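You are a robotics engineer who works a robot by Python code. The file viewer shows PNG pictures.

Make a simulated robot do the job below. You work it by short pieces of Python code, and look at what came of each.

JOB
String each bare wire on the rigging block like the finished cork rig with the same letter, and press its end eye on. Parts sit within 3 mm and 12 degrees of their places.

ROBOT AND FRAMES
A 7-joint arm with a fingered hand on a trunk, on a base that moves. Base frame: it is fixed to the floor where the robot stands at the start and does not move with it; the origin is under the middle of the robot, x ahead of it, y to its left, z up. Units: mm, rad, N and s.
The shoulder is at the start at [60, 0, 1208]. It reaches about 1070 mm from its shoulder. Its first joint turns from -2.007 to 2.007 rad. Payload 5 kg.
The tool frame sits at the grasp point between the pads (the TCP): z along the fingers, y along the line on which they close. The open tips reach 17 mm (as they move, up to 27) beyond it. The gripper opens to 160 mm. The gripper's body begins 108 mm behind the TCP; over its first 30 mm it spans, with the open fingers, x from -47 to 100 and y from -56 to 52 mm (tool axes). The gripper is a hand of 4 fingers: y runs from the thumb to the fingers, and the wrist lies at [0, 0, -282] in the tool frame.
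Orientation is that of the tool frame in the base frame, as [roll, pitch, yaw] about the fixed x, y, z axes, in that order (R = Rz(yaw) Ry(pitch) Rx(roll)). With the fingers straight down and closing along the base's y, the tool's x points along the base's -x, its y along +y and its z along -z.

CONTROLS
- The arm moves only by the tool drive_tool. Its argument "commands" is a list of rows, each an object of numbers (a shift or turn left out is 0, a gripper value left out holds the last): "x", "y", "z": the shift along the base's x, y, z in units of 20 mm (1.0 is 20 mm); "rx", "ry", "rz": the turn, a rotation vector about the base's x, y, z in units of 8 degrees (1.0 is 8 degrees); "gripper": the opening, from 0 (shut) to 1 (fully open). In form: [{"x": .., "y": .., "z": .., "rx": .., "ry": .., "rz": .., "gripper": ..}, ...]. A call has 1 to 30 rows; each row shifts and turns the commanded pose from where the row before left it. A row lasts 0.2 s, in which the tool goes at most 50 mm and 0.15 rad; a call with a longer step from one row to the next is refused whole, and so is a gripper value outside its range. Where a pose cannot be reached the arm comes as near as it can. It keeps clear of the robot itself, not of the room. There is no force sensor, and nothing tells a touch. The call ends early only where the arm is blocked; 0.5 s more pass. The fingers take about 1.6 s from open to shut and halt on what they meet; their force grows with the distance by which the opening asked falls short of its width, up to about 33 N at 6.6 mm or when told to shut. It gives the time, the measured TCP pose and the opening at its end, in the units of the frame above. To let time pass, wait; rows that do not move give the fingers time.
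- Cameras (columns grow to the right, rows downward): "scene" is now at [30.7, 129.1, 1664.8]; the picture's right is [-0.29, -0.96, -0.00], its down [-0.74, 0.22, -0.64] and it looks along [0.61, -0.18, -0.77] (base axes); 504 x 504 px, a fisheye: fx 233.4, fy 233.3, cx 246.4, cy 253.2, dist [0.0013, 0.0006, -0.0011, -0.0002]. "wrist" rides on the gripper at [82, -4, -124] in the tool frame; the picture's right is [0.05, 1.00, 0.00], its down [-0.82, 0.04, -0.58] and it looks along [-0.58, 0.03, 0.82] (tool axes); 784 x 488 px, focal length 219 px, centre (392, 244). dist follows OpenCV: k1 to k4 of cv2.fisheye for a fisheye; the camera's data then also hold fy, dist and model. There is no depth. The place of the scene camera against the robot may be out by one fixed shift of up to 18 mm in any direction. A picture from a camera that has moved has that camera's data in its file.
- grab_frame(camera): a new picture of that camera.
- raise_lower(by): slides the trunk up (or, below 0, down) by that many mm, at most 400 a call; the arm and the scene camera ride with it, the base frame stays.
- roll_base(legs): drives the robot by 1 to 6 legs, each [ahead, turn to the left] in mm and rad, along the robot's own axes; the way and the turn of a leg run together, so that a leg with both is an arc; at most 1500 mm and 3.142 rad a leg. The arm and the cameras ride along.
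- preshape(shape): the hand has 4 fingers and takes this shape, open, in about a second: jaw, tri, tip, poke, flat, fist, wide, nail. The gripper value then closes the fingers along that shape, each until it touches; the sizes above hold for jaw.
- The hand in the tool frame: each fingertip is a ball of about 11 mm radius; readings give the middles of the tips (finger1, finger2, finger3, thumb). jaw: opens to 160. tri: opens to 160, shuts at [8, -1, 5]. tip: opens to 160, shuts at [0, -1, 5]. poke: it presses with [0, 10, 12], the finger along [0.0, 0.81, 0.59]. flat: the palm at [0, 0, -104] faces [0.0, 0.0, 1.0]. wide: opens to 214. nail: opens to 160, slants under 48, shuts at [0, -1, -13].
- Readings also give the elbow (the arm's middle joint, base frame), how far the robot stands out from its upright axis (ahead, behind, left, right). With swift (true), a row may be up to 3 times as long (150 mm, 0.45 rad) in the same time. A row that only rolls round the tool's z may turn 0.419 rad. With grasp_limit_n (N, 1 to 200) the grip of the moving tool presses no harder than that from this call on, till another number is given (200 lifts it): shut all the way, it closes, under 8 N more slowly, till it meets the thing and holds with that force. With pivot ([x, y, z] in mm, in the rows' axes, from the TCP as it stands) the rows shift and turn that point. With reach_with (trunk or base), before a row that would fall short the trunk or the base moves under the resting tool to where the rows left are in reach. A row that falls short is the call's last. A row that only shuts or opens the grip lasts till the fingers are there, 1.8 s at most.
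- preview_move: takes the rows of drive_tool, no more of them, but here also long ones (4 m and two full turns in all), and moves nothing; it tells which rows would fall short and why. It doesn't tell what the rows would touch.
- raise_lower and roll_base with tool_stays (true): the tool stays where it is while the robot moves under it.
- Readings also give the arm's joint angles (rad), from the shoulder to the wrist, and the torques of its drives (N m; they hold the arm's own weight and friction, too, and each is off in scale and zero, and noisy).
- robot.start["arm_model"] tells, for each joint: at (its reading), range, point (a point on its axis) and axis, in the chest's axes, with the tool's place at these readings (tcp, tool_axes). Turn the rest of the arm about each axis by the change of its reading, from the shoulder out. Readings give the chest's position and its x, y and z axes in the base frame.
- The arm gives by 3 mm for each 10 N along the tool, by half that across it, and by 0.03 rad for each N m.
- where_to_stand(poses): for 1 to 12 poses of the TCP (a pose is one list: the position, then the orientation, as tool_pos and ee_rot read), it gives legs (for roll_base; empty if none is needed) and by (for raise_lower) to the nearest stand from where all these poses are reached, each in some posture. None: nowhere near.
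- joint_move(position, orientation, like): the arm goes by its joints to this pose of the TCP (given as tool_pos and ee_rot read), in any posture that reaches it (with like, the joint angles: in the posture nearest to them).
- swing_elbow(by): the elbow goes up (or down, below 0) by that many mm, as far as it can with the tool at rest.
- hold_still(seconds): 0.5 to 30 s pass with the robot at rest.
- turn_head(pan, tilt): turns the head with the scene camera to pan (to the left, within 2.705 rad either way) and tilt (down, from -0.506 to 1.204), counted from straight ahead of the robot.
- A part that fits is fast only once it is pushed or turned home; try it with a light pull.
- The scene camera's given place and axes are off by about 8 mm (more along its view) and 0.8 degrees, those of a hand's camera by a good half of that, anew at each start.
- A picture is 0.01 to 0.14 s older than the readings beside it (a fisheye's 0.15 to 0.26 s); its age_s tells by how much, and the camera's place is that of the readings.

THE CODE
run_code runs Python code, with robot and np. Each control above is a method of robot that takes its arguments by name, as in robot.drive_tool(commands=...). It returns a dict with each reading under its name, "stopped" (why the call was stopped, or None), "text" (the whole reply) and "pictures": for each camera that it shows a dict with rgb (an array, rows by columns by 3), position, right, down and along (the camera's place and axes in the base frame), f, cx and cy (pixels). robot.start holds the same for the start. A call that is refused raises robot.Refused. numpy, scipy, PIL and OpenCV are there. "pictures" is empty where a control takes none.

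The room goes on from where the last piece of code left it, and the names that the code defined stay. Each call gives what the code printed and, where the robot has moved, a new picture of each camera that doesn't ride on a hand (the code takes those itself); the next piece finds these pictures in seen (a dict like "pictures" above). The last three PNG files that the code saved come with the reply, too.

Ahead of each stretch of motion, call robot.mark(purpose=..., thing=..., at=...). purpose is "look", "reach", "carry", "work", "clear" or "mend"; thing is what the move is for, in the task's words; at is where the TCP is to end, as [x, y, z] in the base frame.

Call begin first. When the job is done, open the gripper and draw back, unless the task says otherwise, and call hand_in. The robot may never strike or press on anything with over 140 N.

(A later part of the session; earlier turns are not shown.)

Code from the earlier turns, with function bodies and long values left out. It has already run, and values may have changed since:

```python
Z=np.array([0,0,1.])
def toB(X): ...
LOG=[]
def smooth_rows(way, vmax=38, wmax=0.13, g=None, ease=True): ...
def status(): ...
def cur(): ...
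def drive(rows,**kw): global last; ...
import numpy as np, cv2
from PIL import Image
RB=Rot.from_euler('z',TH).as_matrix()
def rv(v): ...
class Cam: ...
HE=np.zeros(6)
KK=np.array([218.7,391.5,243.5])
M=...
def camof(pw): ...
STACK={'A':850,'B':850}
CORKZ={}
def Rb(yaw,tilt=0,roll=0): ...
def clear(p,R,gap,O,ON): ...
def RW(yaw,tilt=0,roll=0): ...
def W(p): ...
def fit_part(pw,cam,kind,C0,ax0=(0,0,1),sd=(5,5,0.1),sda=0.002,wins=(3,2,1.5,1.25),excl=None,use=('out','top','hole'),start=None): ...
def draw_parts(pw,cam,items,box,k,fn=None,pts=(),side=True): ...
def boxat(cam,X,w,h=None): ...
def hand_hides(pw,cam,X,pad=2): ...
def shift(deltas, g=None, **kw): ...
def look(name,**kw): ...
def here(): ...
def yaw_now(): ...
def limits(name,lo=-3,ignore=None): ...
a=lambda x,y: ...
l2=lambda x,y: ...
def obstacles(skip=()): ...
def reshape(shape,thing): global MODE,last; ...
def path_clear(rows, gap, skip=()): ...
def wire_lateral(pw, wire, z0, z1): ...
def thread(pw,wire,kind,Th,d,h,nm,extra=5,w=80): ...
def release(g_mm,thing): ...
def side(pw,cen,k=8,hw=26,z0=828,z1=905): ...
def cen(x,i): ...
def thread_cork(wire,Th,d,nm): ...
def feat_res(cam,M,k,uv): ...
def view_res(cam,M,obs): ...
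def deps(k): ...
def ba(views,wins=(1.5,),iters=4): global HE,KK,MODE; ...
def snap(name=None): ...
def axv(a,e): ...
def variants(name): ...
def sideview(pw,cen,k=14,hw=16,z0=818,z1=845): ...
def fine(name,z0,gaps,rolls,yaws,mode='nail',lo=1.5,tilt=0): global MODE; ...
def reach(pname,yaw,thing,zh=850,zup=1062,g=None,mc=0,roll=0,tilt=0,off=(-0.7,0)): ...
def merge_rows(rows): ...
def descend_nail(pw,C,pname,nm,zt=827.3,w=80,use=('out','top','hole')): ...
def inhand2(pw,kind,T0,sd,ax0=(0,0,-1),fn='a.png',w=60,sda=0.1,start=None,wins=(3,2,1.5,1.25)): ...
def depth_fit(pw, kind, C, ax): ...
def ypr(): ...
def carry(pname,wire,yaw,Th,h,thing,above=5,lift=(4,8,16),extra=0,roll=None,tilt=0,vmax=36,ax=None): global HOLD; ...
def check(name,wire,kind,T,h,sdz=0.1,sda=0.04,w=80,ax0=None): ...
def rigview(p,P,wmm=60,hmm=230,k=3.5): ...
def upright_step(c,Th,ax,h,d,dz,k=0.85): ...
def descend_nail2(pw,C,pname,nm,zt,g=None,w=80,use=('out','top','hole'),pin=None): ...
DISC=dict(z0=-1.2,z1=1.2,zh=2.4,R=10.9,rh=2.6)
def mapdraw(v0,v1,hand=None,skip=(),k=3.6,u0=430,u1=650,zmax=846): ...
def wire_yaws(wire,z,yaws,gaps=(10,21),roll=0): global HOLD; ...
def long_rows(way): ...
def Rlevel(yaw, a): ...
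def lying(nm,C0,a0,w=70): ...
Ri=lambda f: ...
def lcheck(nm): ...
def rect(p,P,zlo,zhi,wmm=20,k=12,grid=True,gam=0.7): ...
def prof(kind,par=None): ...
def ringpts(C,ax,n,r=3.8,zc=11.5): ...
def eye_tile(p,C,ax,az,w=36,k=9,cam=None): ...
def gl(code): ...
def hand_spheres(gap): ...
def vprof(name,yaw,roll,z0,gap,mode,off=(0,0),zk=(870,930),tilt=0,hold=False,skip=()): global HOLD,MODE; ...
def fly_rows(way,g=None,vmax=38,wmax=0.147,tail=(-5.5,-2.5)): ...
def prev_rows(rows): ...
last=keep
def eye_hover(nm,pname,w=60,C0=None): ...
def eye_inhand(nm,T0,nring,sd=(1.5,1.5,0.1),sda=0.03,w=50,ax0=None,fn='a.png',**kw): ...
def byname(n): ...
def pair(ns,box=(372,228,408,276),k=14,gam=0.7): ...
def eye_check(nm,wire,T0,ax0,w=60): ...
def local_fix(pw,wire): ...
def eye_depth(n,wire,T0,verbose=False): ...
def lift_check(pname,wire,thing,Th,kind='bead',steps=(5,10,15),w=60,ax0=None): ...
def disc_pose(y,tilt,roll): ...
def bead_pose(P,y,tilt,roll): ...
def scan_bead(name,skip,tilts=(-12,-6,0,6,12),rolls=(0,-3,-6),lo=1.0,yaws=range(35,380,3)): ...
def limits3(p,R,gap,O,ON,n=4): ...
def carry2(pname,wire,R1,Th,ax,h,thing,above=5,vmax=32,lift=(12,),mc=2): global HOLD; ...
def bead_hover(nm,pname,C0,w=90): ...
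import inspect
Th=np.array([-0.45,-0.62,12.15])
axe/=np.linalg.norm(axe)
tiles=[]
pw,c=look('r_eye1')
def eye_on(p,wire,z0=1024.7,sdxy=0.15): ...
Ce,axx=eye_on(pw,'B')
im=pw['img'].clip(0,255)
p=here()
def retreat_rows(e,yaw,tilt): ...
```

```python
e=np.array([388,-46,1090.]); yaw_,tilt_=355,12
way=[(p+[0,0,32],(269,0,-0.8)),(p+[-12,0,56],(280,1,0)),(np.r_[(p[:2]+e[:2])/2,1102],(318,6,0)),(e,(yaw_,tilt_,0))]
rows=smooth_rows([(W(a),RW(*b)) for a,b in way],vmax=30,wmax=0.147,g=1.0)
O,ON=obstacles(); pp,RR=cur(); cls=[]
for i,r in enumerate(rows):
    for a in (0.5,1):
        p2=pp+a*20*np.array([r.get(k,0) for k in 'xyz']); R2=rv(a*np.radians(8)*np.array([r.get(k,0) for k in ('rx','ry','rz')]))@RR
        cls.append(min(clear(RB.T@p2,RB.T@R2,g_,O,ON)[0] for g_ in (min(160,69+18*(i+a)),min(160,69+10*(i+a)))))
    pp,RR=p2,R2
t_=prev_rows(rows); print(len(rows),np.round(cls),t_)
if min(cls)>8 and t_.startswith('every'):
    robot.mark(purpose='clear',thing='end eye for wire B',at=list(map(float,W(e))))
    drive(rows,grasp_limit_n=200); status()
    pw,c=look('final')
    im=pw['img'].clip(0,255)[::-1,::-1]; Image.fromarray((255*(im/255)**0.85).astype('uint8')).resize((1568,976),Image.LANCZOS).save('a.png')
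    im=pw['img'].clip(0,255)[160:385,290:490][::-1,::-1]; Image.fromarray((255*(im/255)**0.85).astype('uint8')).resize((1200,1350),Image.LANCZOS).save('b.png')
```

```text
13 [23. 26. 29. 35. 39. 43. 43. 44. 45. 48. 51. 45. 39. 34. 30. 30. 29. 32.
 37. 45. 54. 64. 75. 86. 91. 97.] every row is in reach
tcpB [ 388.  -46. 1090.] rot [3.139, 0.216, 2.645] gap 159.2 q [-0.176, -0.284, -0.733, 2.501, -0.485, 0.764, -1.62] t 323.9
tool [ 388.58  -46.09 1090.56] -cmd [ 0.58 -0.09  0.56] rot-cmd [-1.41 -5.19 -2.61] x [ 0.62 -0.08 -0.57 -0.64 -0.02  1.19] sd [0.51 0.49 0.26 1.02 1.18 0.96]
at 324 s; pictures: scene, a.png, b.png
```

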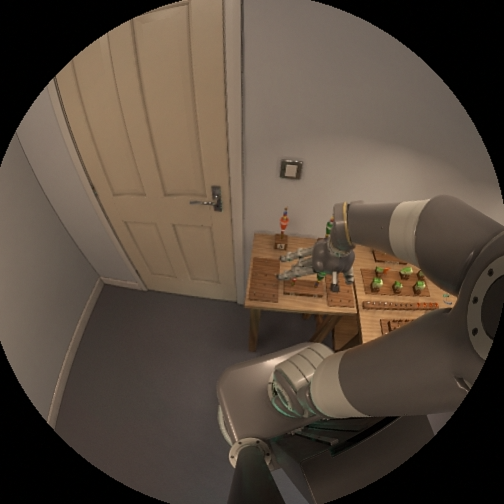

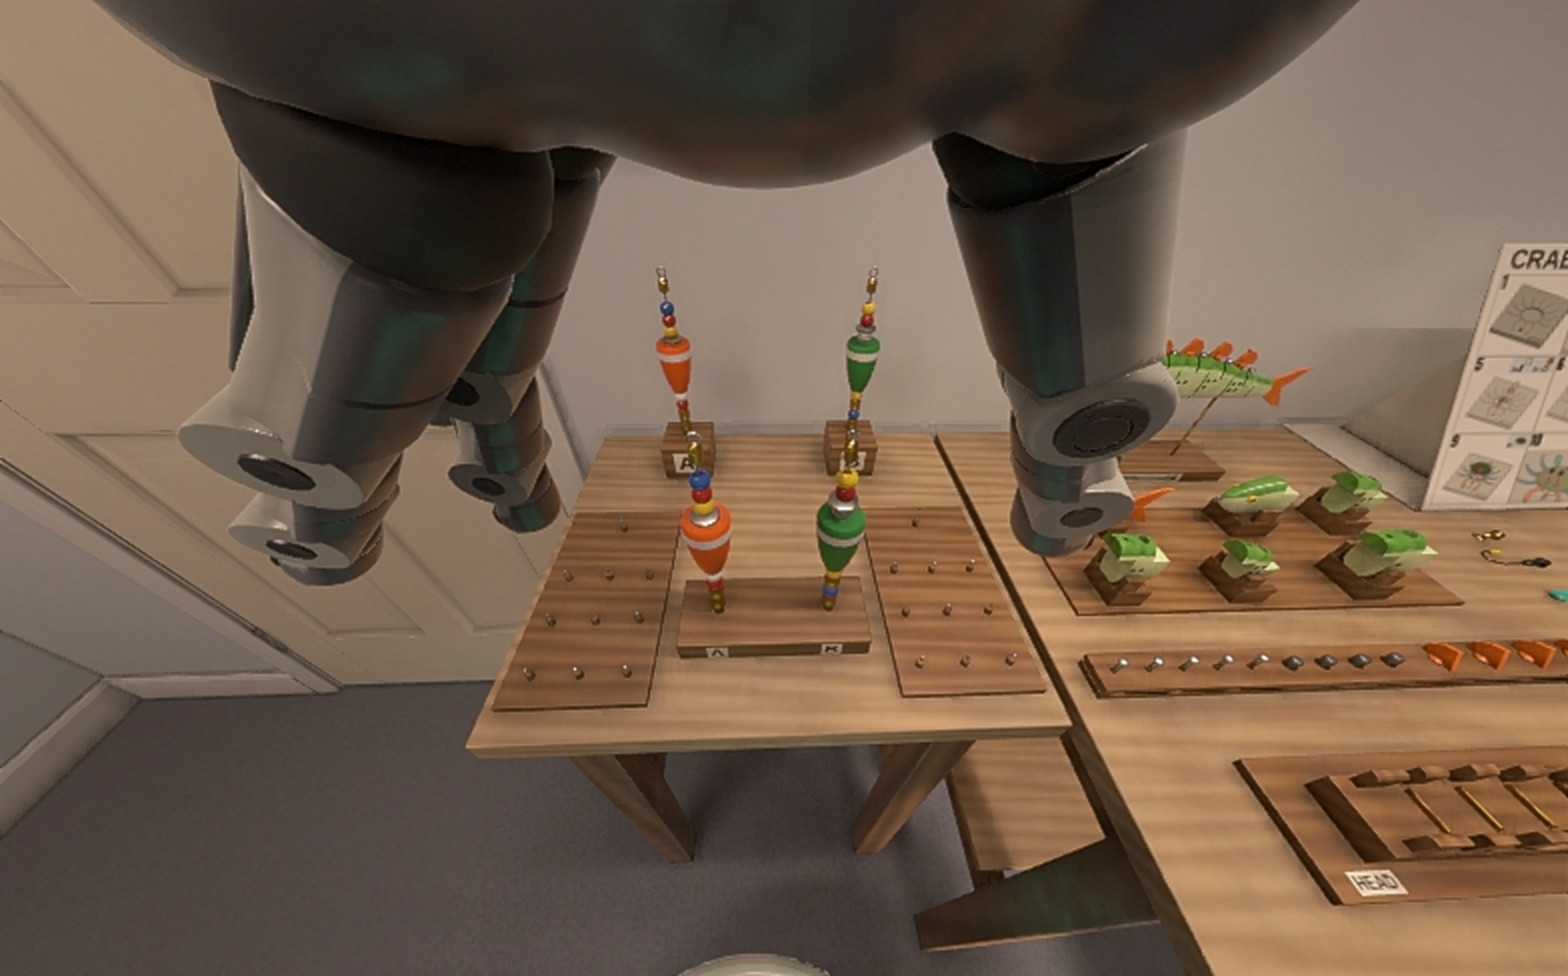

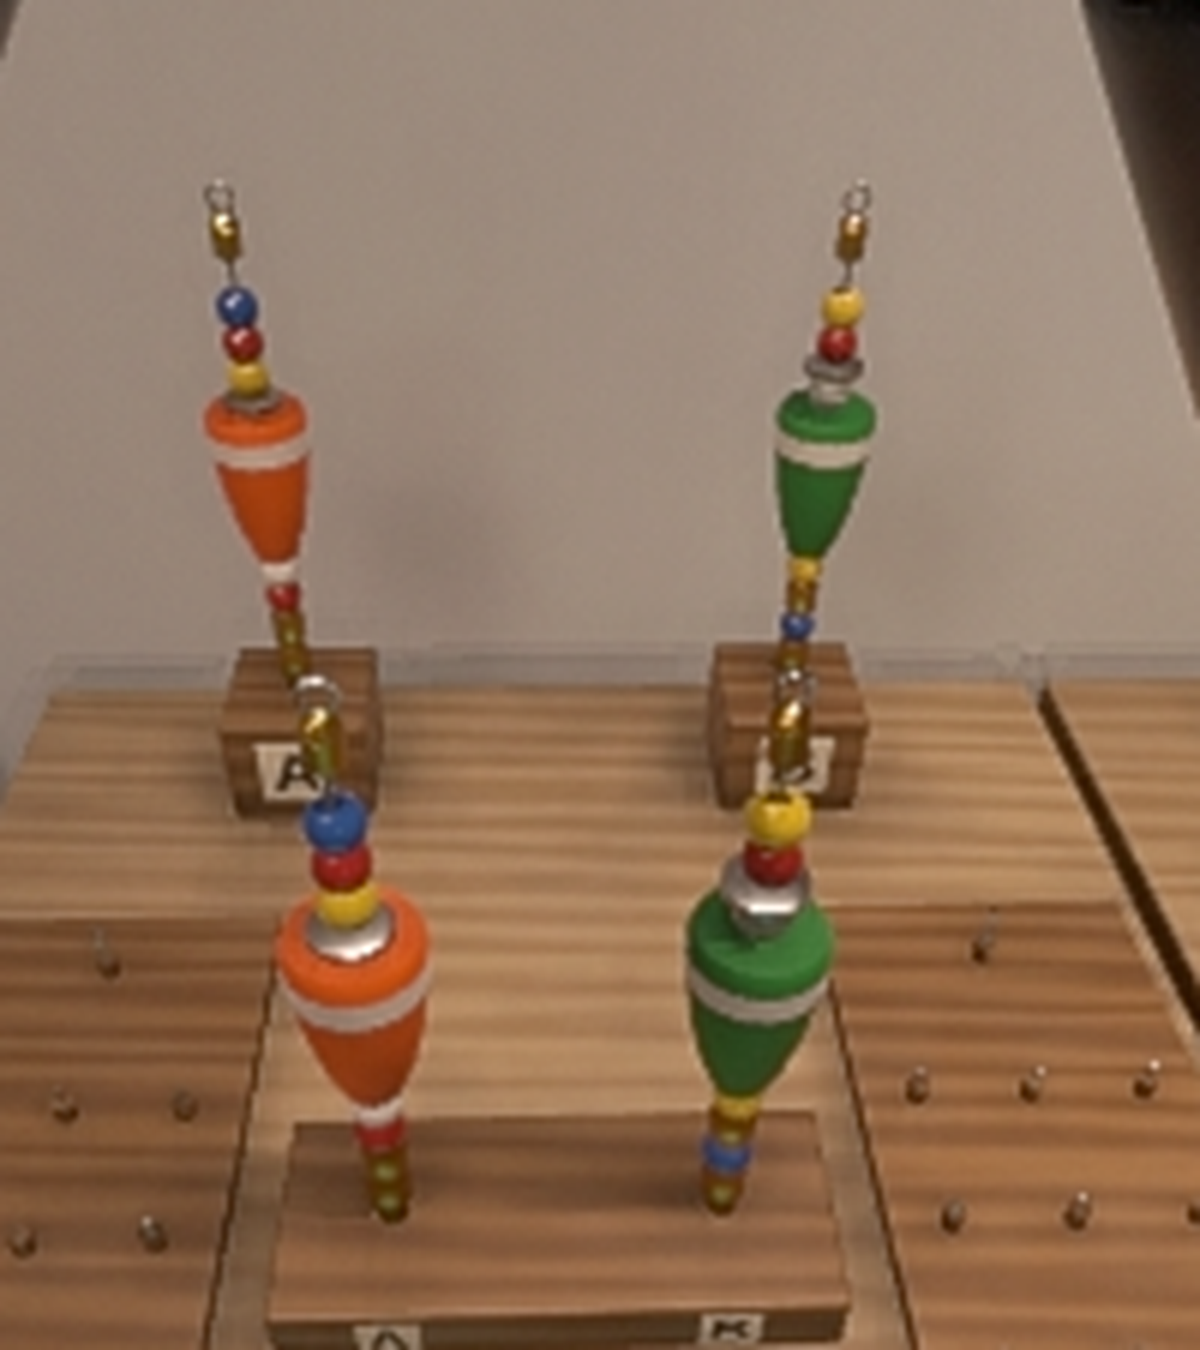

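```python
print(DISC); print({k:v for k,v in M.items()})
# best stored views of the model rigs' discs
for nm,P in [('mA',np.array([747,56,1000.])),('mB',np.array([747,-155,1010.]))]:
    out=[]
    for i,q in enumerate(LOG):
        try:
            cc=camof(q); uv=cc.pr(P); dv=P-cc.o
            if not(10<uv[0]<774 and 10<uv[1]<478): continue
            if (dv@cc.ray(uv[None])[0])<0: continue
            if hand_hides(q,cc,cc.ray(uv[None]),0)[0]: continue
            s=np.linalg.norm(cc.pr(P+[0,0,5])-cc.pr(P-[0,0,5]))/10
            out.append((round(s,2),i,q.get('name'),round(np.degrees(np.arcsin(-dv[2]/np.linalg.norm(dv)))),uv.round(0)))
        except Exception as ex_: pass
    out.sort(key=lambda a:-a[0]); print(nm,out[:10])
```

```text
{'z0': -1.2, 'z1': 1.2, 'zh': 2.4, 'R': 10.9, 'rh': 2.6}
{'trL': array([540.36, 119.74,  -4.65, 109.64,  61.05, 827.69]), 'trR': array([ 538.54, -212.43,   -4.64,  109.64,   61.23,  827.66]), 'table': array([655.67,  15.61,  -5.21, 249.79, 301.3 , 819.95]), 'wA': array([504.61,   3.86, 504.72,   3.67]), 'wB': array([504.46, -95.83, 504.5 , -95.95]), 'tip0': array([-0.14, 90.73,  5.97]), 'tip1': array([ -0.3 , -92.84,   4.16]), 'tip2': array([-0.13, 23.07,  6.15]), 'tip3': array([  0.08, -25.43,   4.09]), 'yelL1': array([555.84, 158.52]), 'wh1': array([555.65, 118.34]), 'wh2': array([515.91, 122.49]), 'redL': array([460.43,  90.52]), 'redR1': array([ 570.26, -160.22]), 'yelR': array([ 579.12, -198.52]), 'blue2': array([ 486.54, -246.84]), 'redR2': array([ 568.34, -232.73]), 'brassR1': array([ 460.67, -186.34]), 'brassR2': array([ 475.11, -216.3 ]), 'brassR3': array([ 540.58, -203.2 ]), 'discR': array([ 531.89, -245.9 ]), 'discL': array([605.13,  71.52]), 'ped': array([8.02]), 'tA': array([ 504.73,    3.67, 1026.54]), 'tB': array([ 504.5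 ,  -95.95, 1026.57]), 'cA': array([504.61,   3.85, 849.24]), 'cB': array([504.46, -95.83, 849.24]), 'eb': array([0.02]), 'yelL2': array([505.74, 158.67]), 'brassL': array([469.24, 114.82])}
mA [(np.float64(2.21), 127, 'tw2', 29, array([765., 162.])), (np.float64(2.18), 142, 'w_discR', 31, array([767., 115.])), (np.float64(2.15), 11, 'hA3', 35, array([24., 98.])), (np.float64(1.95), 10, 'hA2', 37, array([41., 95.])), (np.float64(1.74), 9, 'hA1', 38, array([61., 98.])), (np.float64(1.66), 81, 't_greenc', 24, array([728., 246.])), (np.float64(1.64), 19, 't2c', 30, array([ 74., 216.])), (np.float64(1.63), 20, 'rA2', 30, array([ 75., 217.])), (np.float64(1.58), 46, 't5c', 28, array([ 88., 246.])), (np.float64(1.57), 47, 'rA5', 28, array([ 89., 246.]))]
mB [(np.float64(2.03), 68, 't_brassR2c', 29, array([753., 203.])), (np.float64(1.93), 31, 't3', 26, array([ 15., 215.])), (np.float64(1.73), 38, 't4', 28, array([ 37., 208.])), (np.float64(1.73), 122, 'w_eye2f', 26, array([743., 217.])), (np.float64(1.72), 121, 'w_eye2e', 26, array([742., 217.])), (np.float64(1.66), 120, 'w_eye2d', 27, array([736., 215.])), (np.float64(1.66), 123, 'w_eye2g', 27, array([736., 215.])), (np.float64(1.63), 124, 'w_eye2h', 27, array([733., 214.])), (np.float64(1.62), 125, 'r_eye2', 27, array([732., 213.])), (np.float64(1.61), 119, 'w_eye2c', 27, array([731., 215.]))]
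at 324 s; pictures: none, as the robot has not moved
```

```python
pf=byname('final')
def fit_axis(p,P0,zc):
    cc=camof(p); C,ax,e,n=fit_part(p,cc,'cork',np.r_[P0[:2],zc],excl=lambda q,N:hand_hides(p,cc,cc.ray(q),0.5),sd=(4,4,4),wins=(4,2.5,1.5),use=('out',)); return C,e,n
k=6
t=[]
for P,dz in [(M['tA'],0),(np.array([747,56,1070.]),26),(M['tB'],0),(np.array([747,-155,1070.]),26)]:
    t.append(rect(pf,np.r_[P[:2],1000],836+dz,1051+dz,wmm=56,k=k))
h=min(x.shape[0] for x in t); Image.fromarray(np.hstack([x[:h] for x in t])).save('a.png')
t=[]
for n,P,dz in [('tw2',np.array([747,56,1000.]),26),('hA3',np.array([747,56,1000.]),26),('t_brassR2c',np.array([747,-155,1000.]),26),('t3',np.array([747,-155,1000.]),26)]:
    t.append(rect(byname(n),P,941+dz,1051+dz,wmm=44,k=10))
h=min(x.shape[0] for x in t); Image.fromarray(np.hstack([x[:h] for x in t])).save('b.png')
```

```text
at 324 s; pictures: a.png, b.png
```

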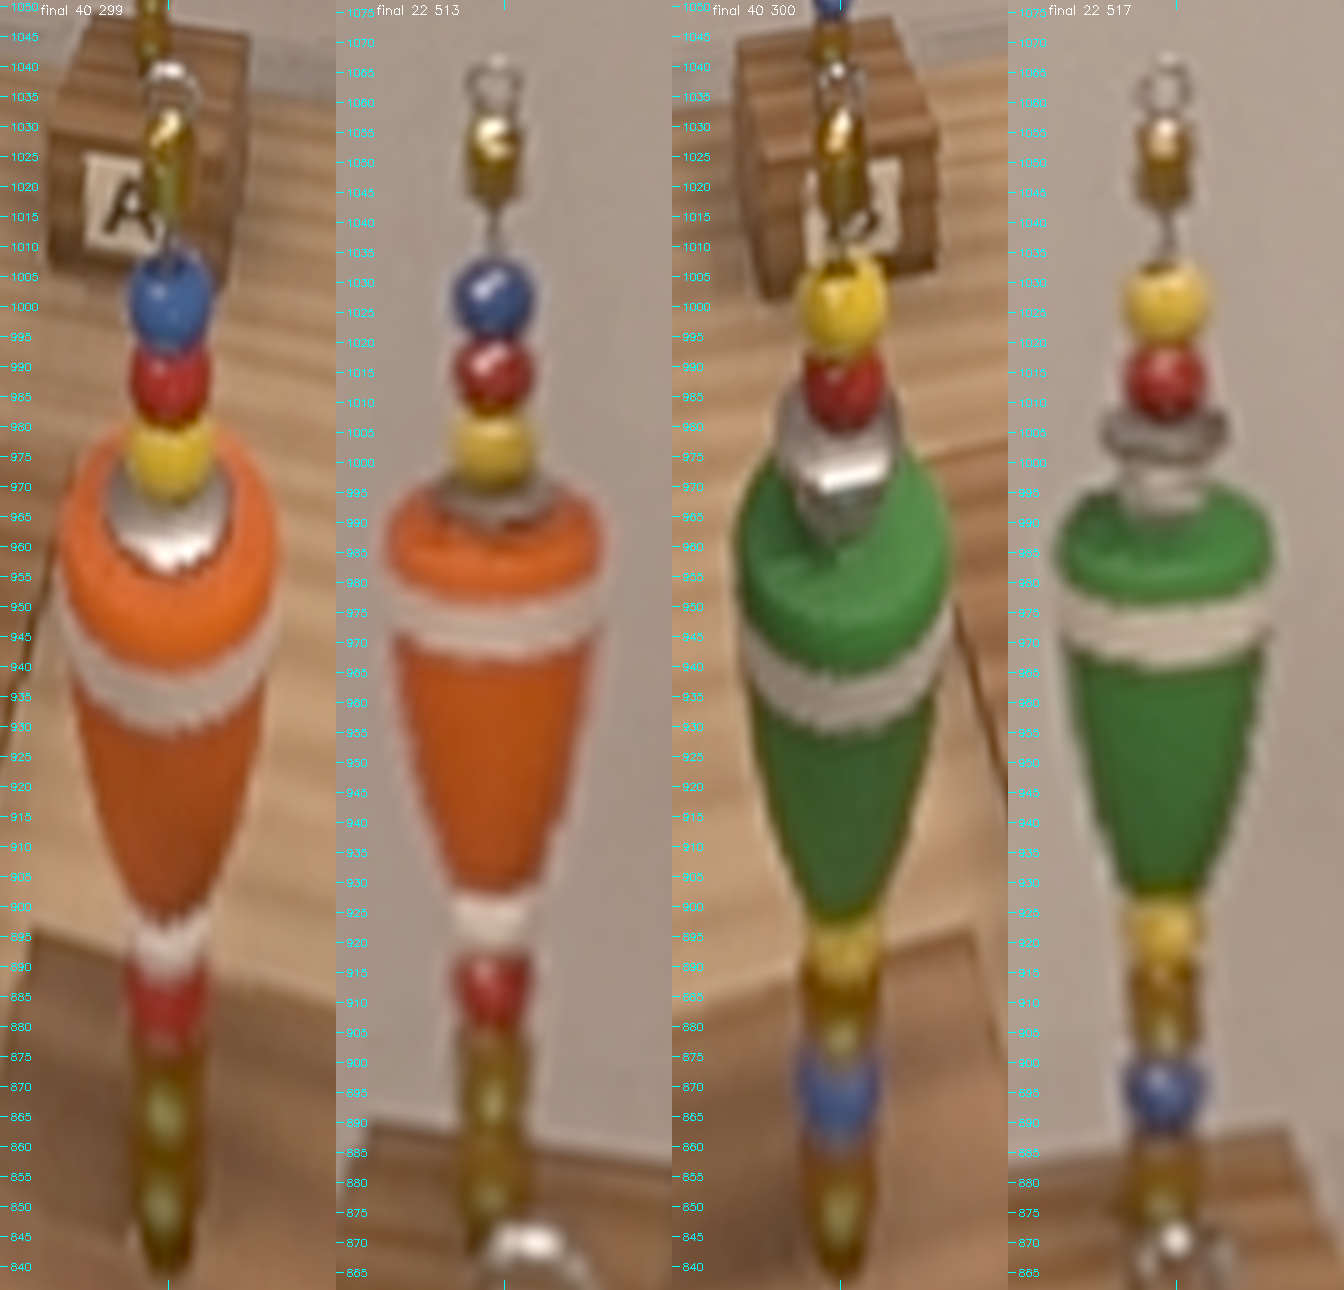

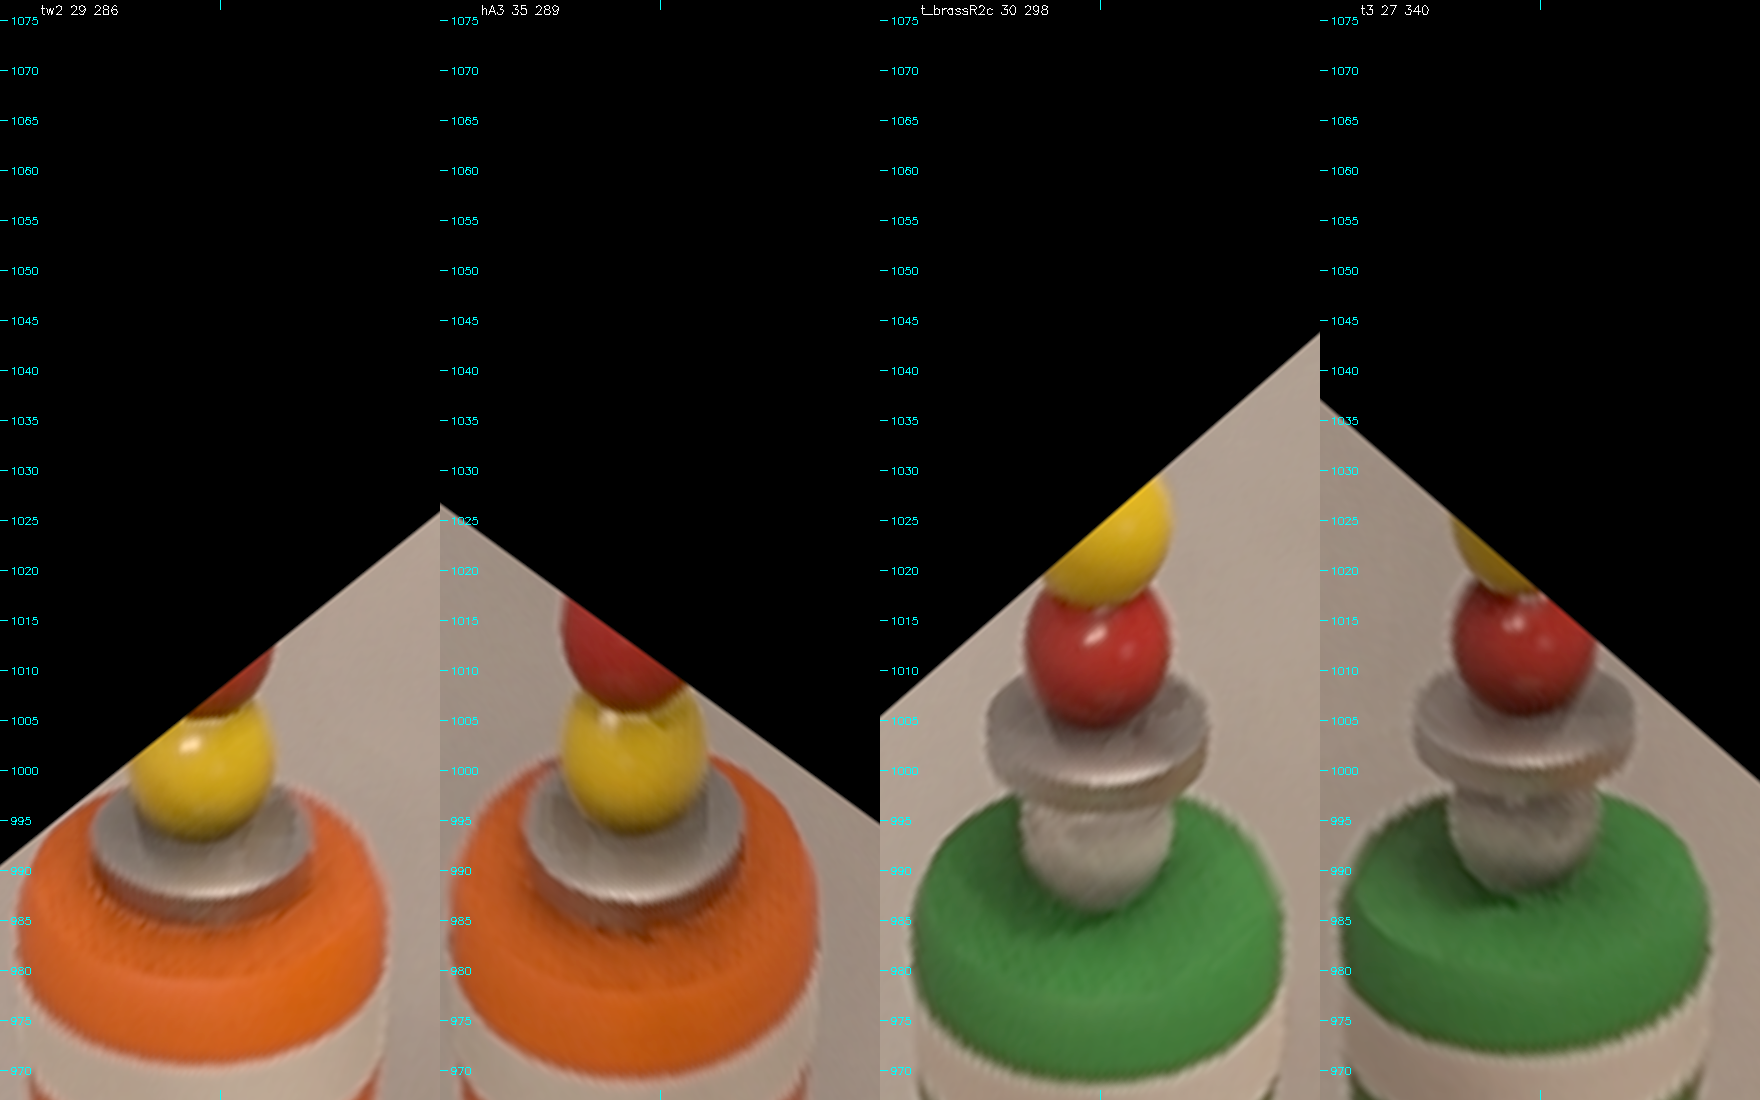

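```python
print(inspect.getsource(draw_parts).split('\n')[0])
tiles=[]
for n,wire,z in [('final','A',967.4),('rel_yelR','A',967.4),('r_eye1','A',967.4),('final','B',979.4),('rel_yelR','B',979.4),('r_eye1','B',979.4)]:
    q=byname(n); cc=camof(q); t=M['t'+wire]; P=np.r_[t[:2],z]
    parts=[('disc',P,Z),('bead',P+[0,0,8.4],Z)]+([('bead',P-[0,0,8.4],Z)] if wire=='B' else [])
    w_=40 if n=='final' else (80 if wire=='A' else 48)
    draw_parts(q,cc,parts,boxat(cc,P,w_),480//w_,'tmp_.png'); im=np.array(Image.open('tmp_.png').convert('RGB')); tiles.append((255*(im/255.)**0.8).astype('uint8'))
import os; os.remove('tmp_.png')
Image.fromarray(np.hstack([np.vstack(tiles[:3]),np.vstack(tiles[3:])])).save('a.png')
for wire in 'AB': eye_on(pf,wire)
```

```text
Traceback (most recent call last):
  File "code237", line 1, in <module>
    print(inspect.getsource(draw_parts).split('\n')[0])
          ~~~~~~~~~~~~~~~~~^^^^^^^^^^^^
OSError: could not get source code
at 324 s; pictures: none, as the robot has not moved
```

```python
tiles=[]
for n,wire,z in [('final','A',967.4),('rel_yelR','A',967.4),('r_eye1','A',967.4),('final','B',979.4),('rel_yelR','B',979.4),('r_eye1','B',979.4)]:
    q=byname(n); cc=camof(q); t=M['t'+wire]; P=np.r_[t[:2],z]
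    parts=[('disc',P,Z),('bead',P+[0,0,8.4],Z)]+([('bead',P-[0,0,8.4],Z)] if wire=='B' else [])
    w_=40 if n=='final' else (80 if wire=='A' else 48)
    draw_parts(q,cc,parts,boxat(cc,P,w_),480//w_,'tmp_.png'); im=np.array(Image.open('tmp_.png').convert('RGB')); tiles.append((255*(im/255.)**0.8).astype('uint8'))
import os; os.remove('tmp_.png')
Image.fromarray(np.hstack([np.vstack(tiles[:3]),np.vstack(tiles[3:])])).save('a.png')
for wire in 'AB': eye_on(pf,wire)
```

```text
final A bead [2.21 0.08] eye [2.2  0.09] bottom z 1013.84 axis [ 0. -0.  1.] res 0.45 22
final B bead [ 0.68 -0.39] eye [ 0.67 -0.43] bottom z 1016.26 axis [-0.  0.  1.] res 0.51 22
at 324 s; pictures: a.png
```

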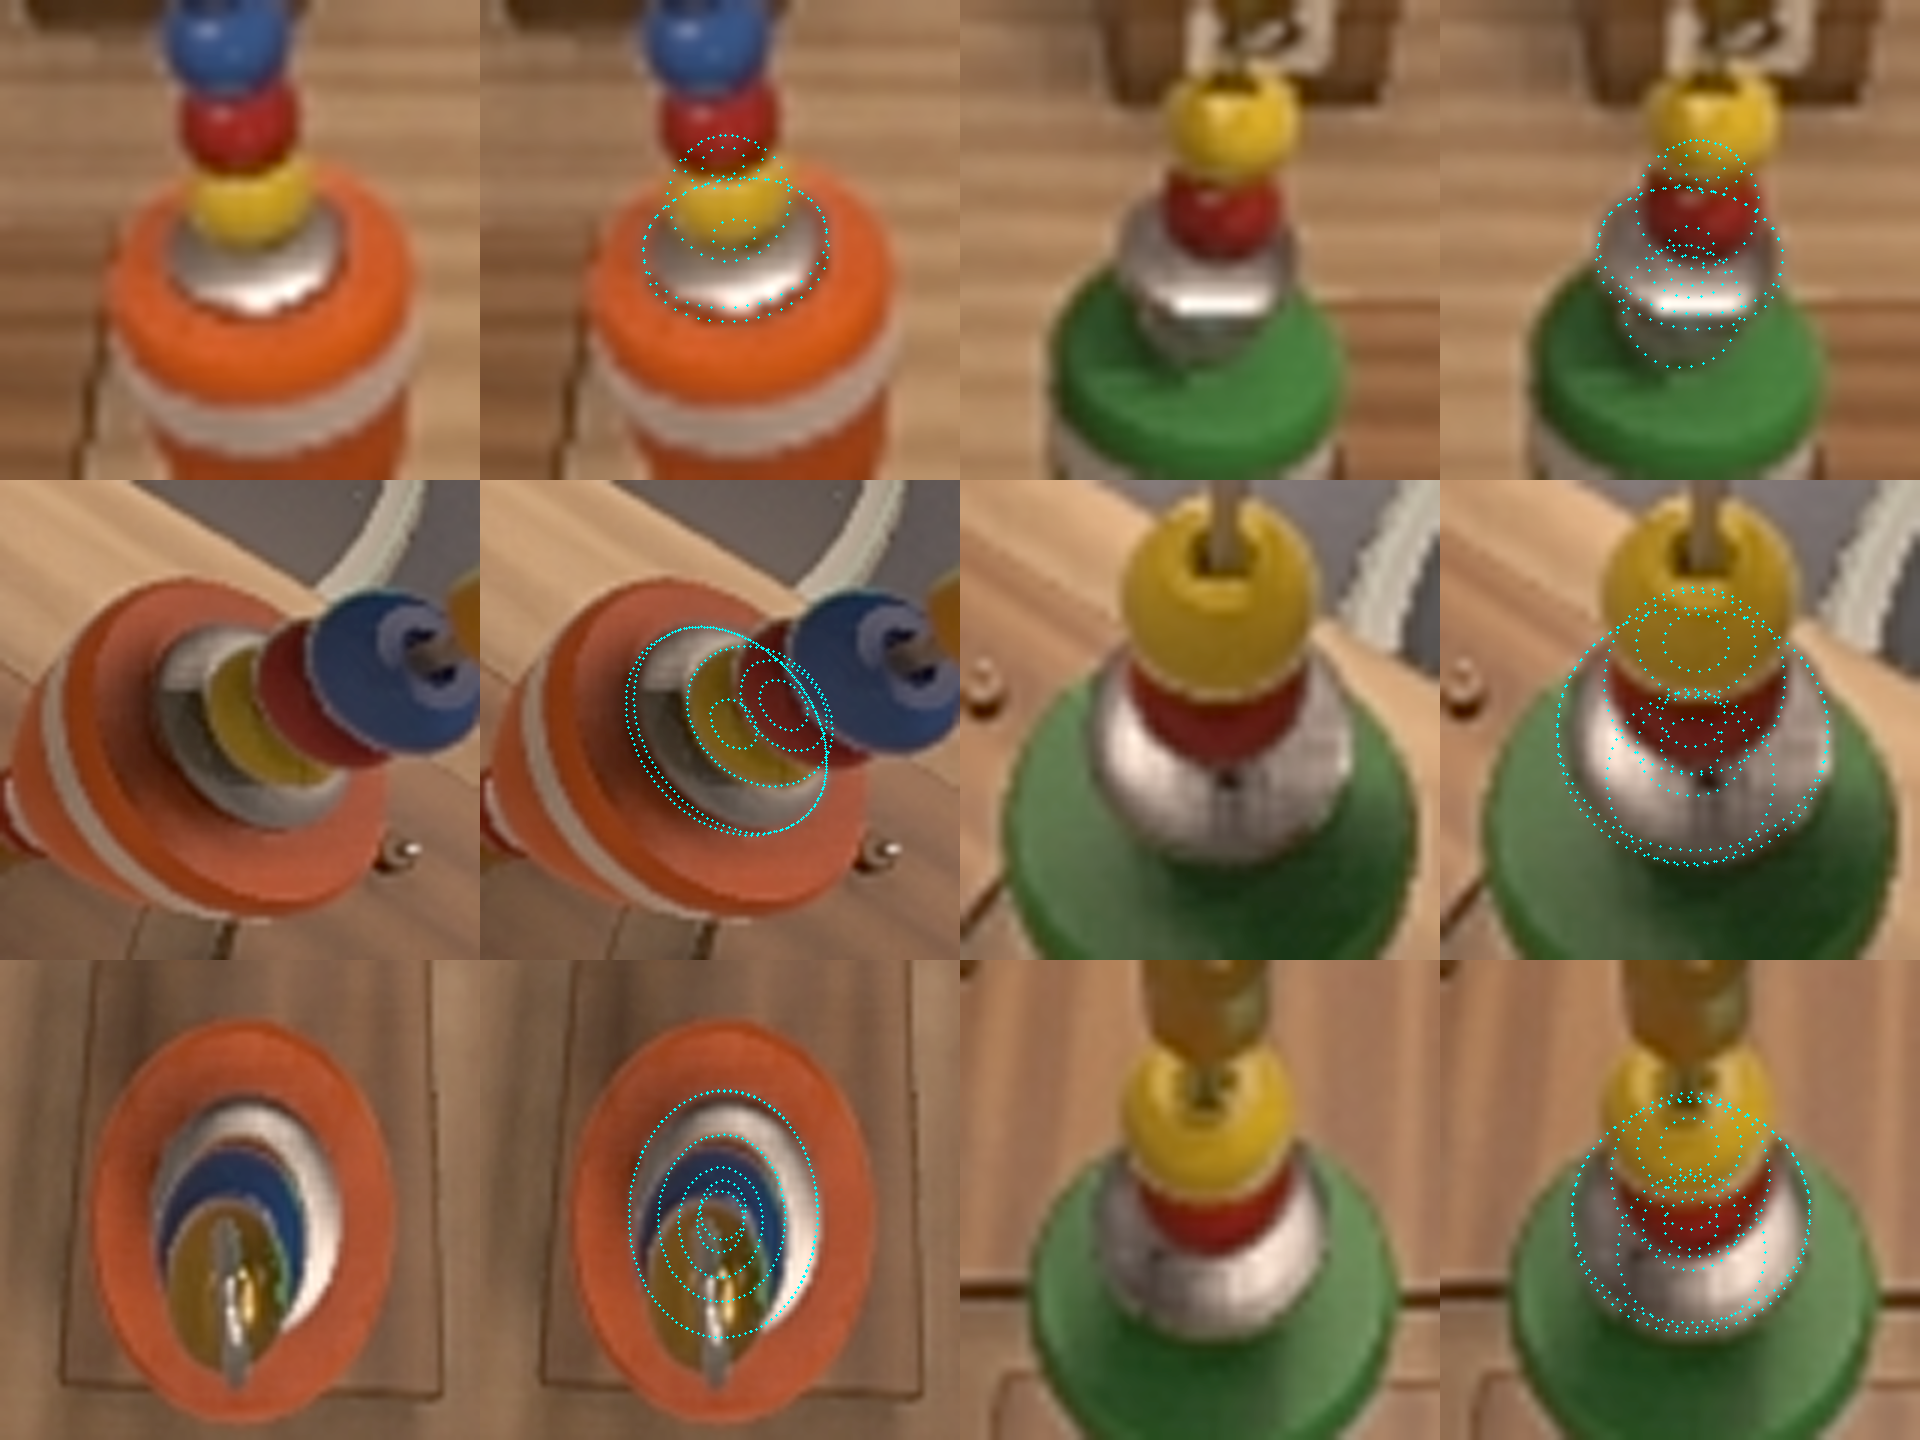

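Request:
hand_in()

```text
Handed in.
```

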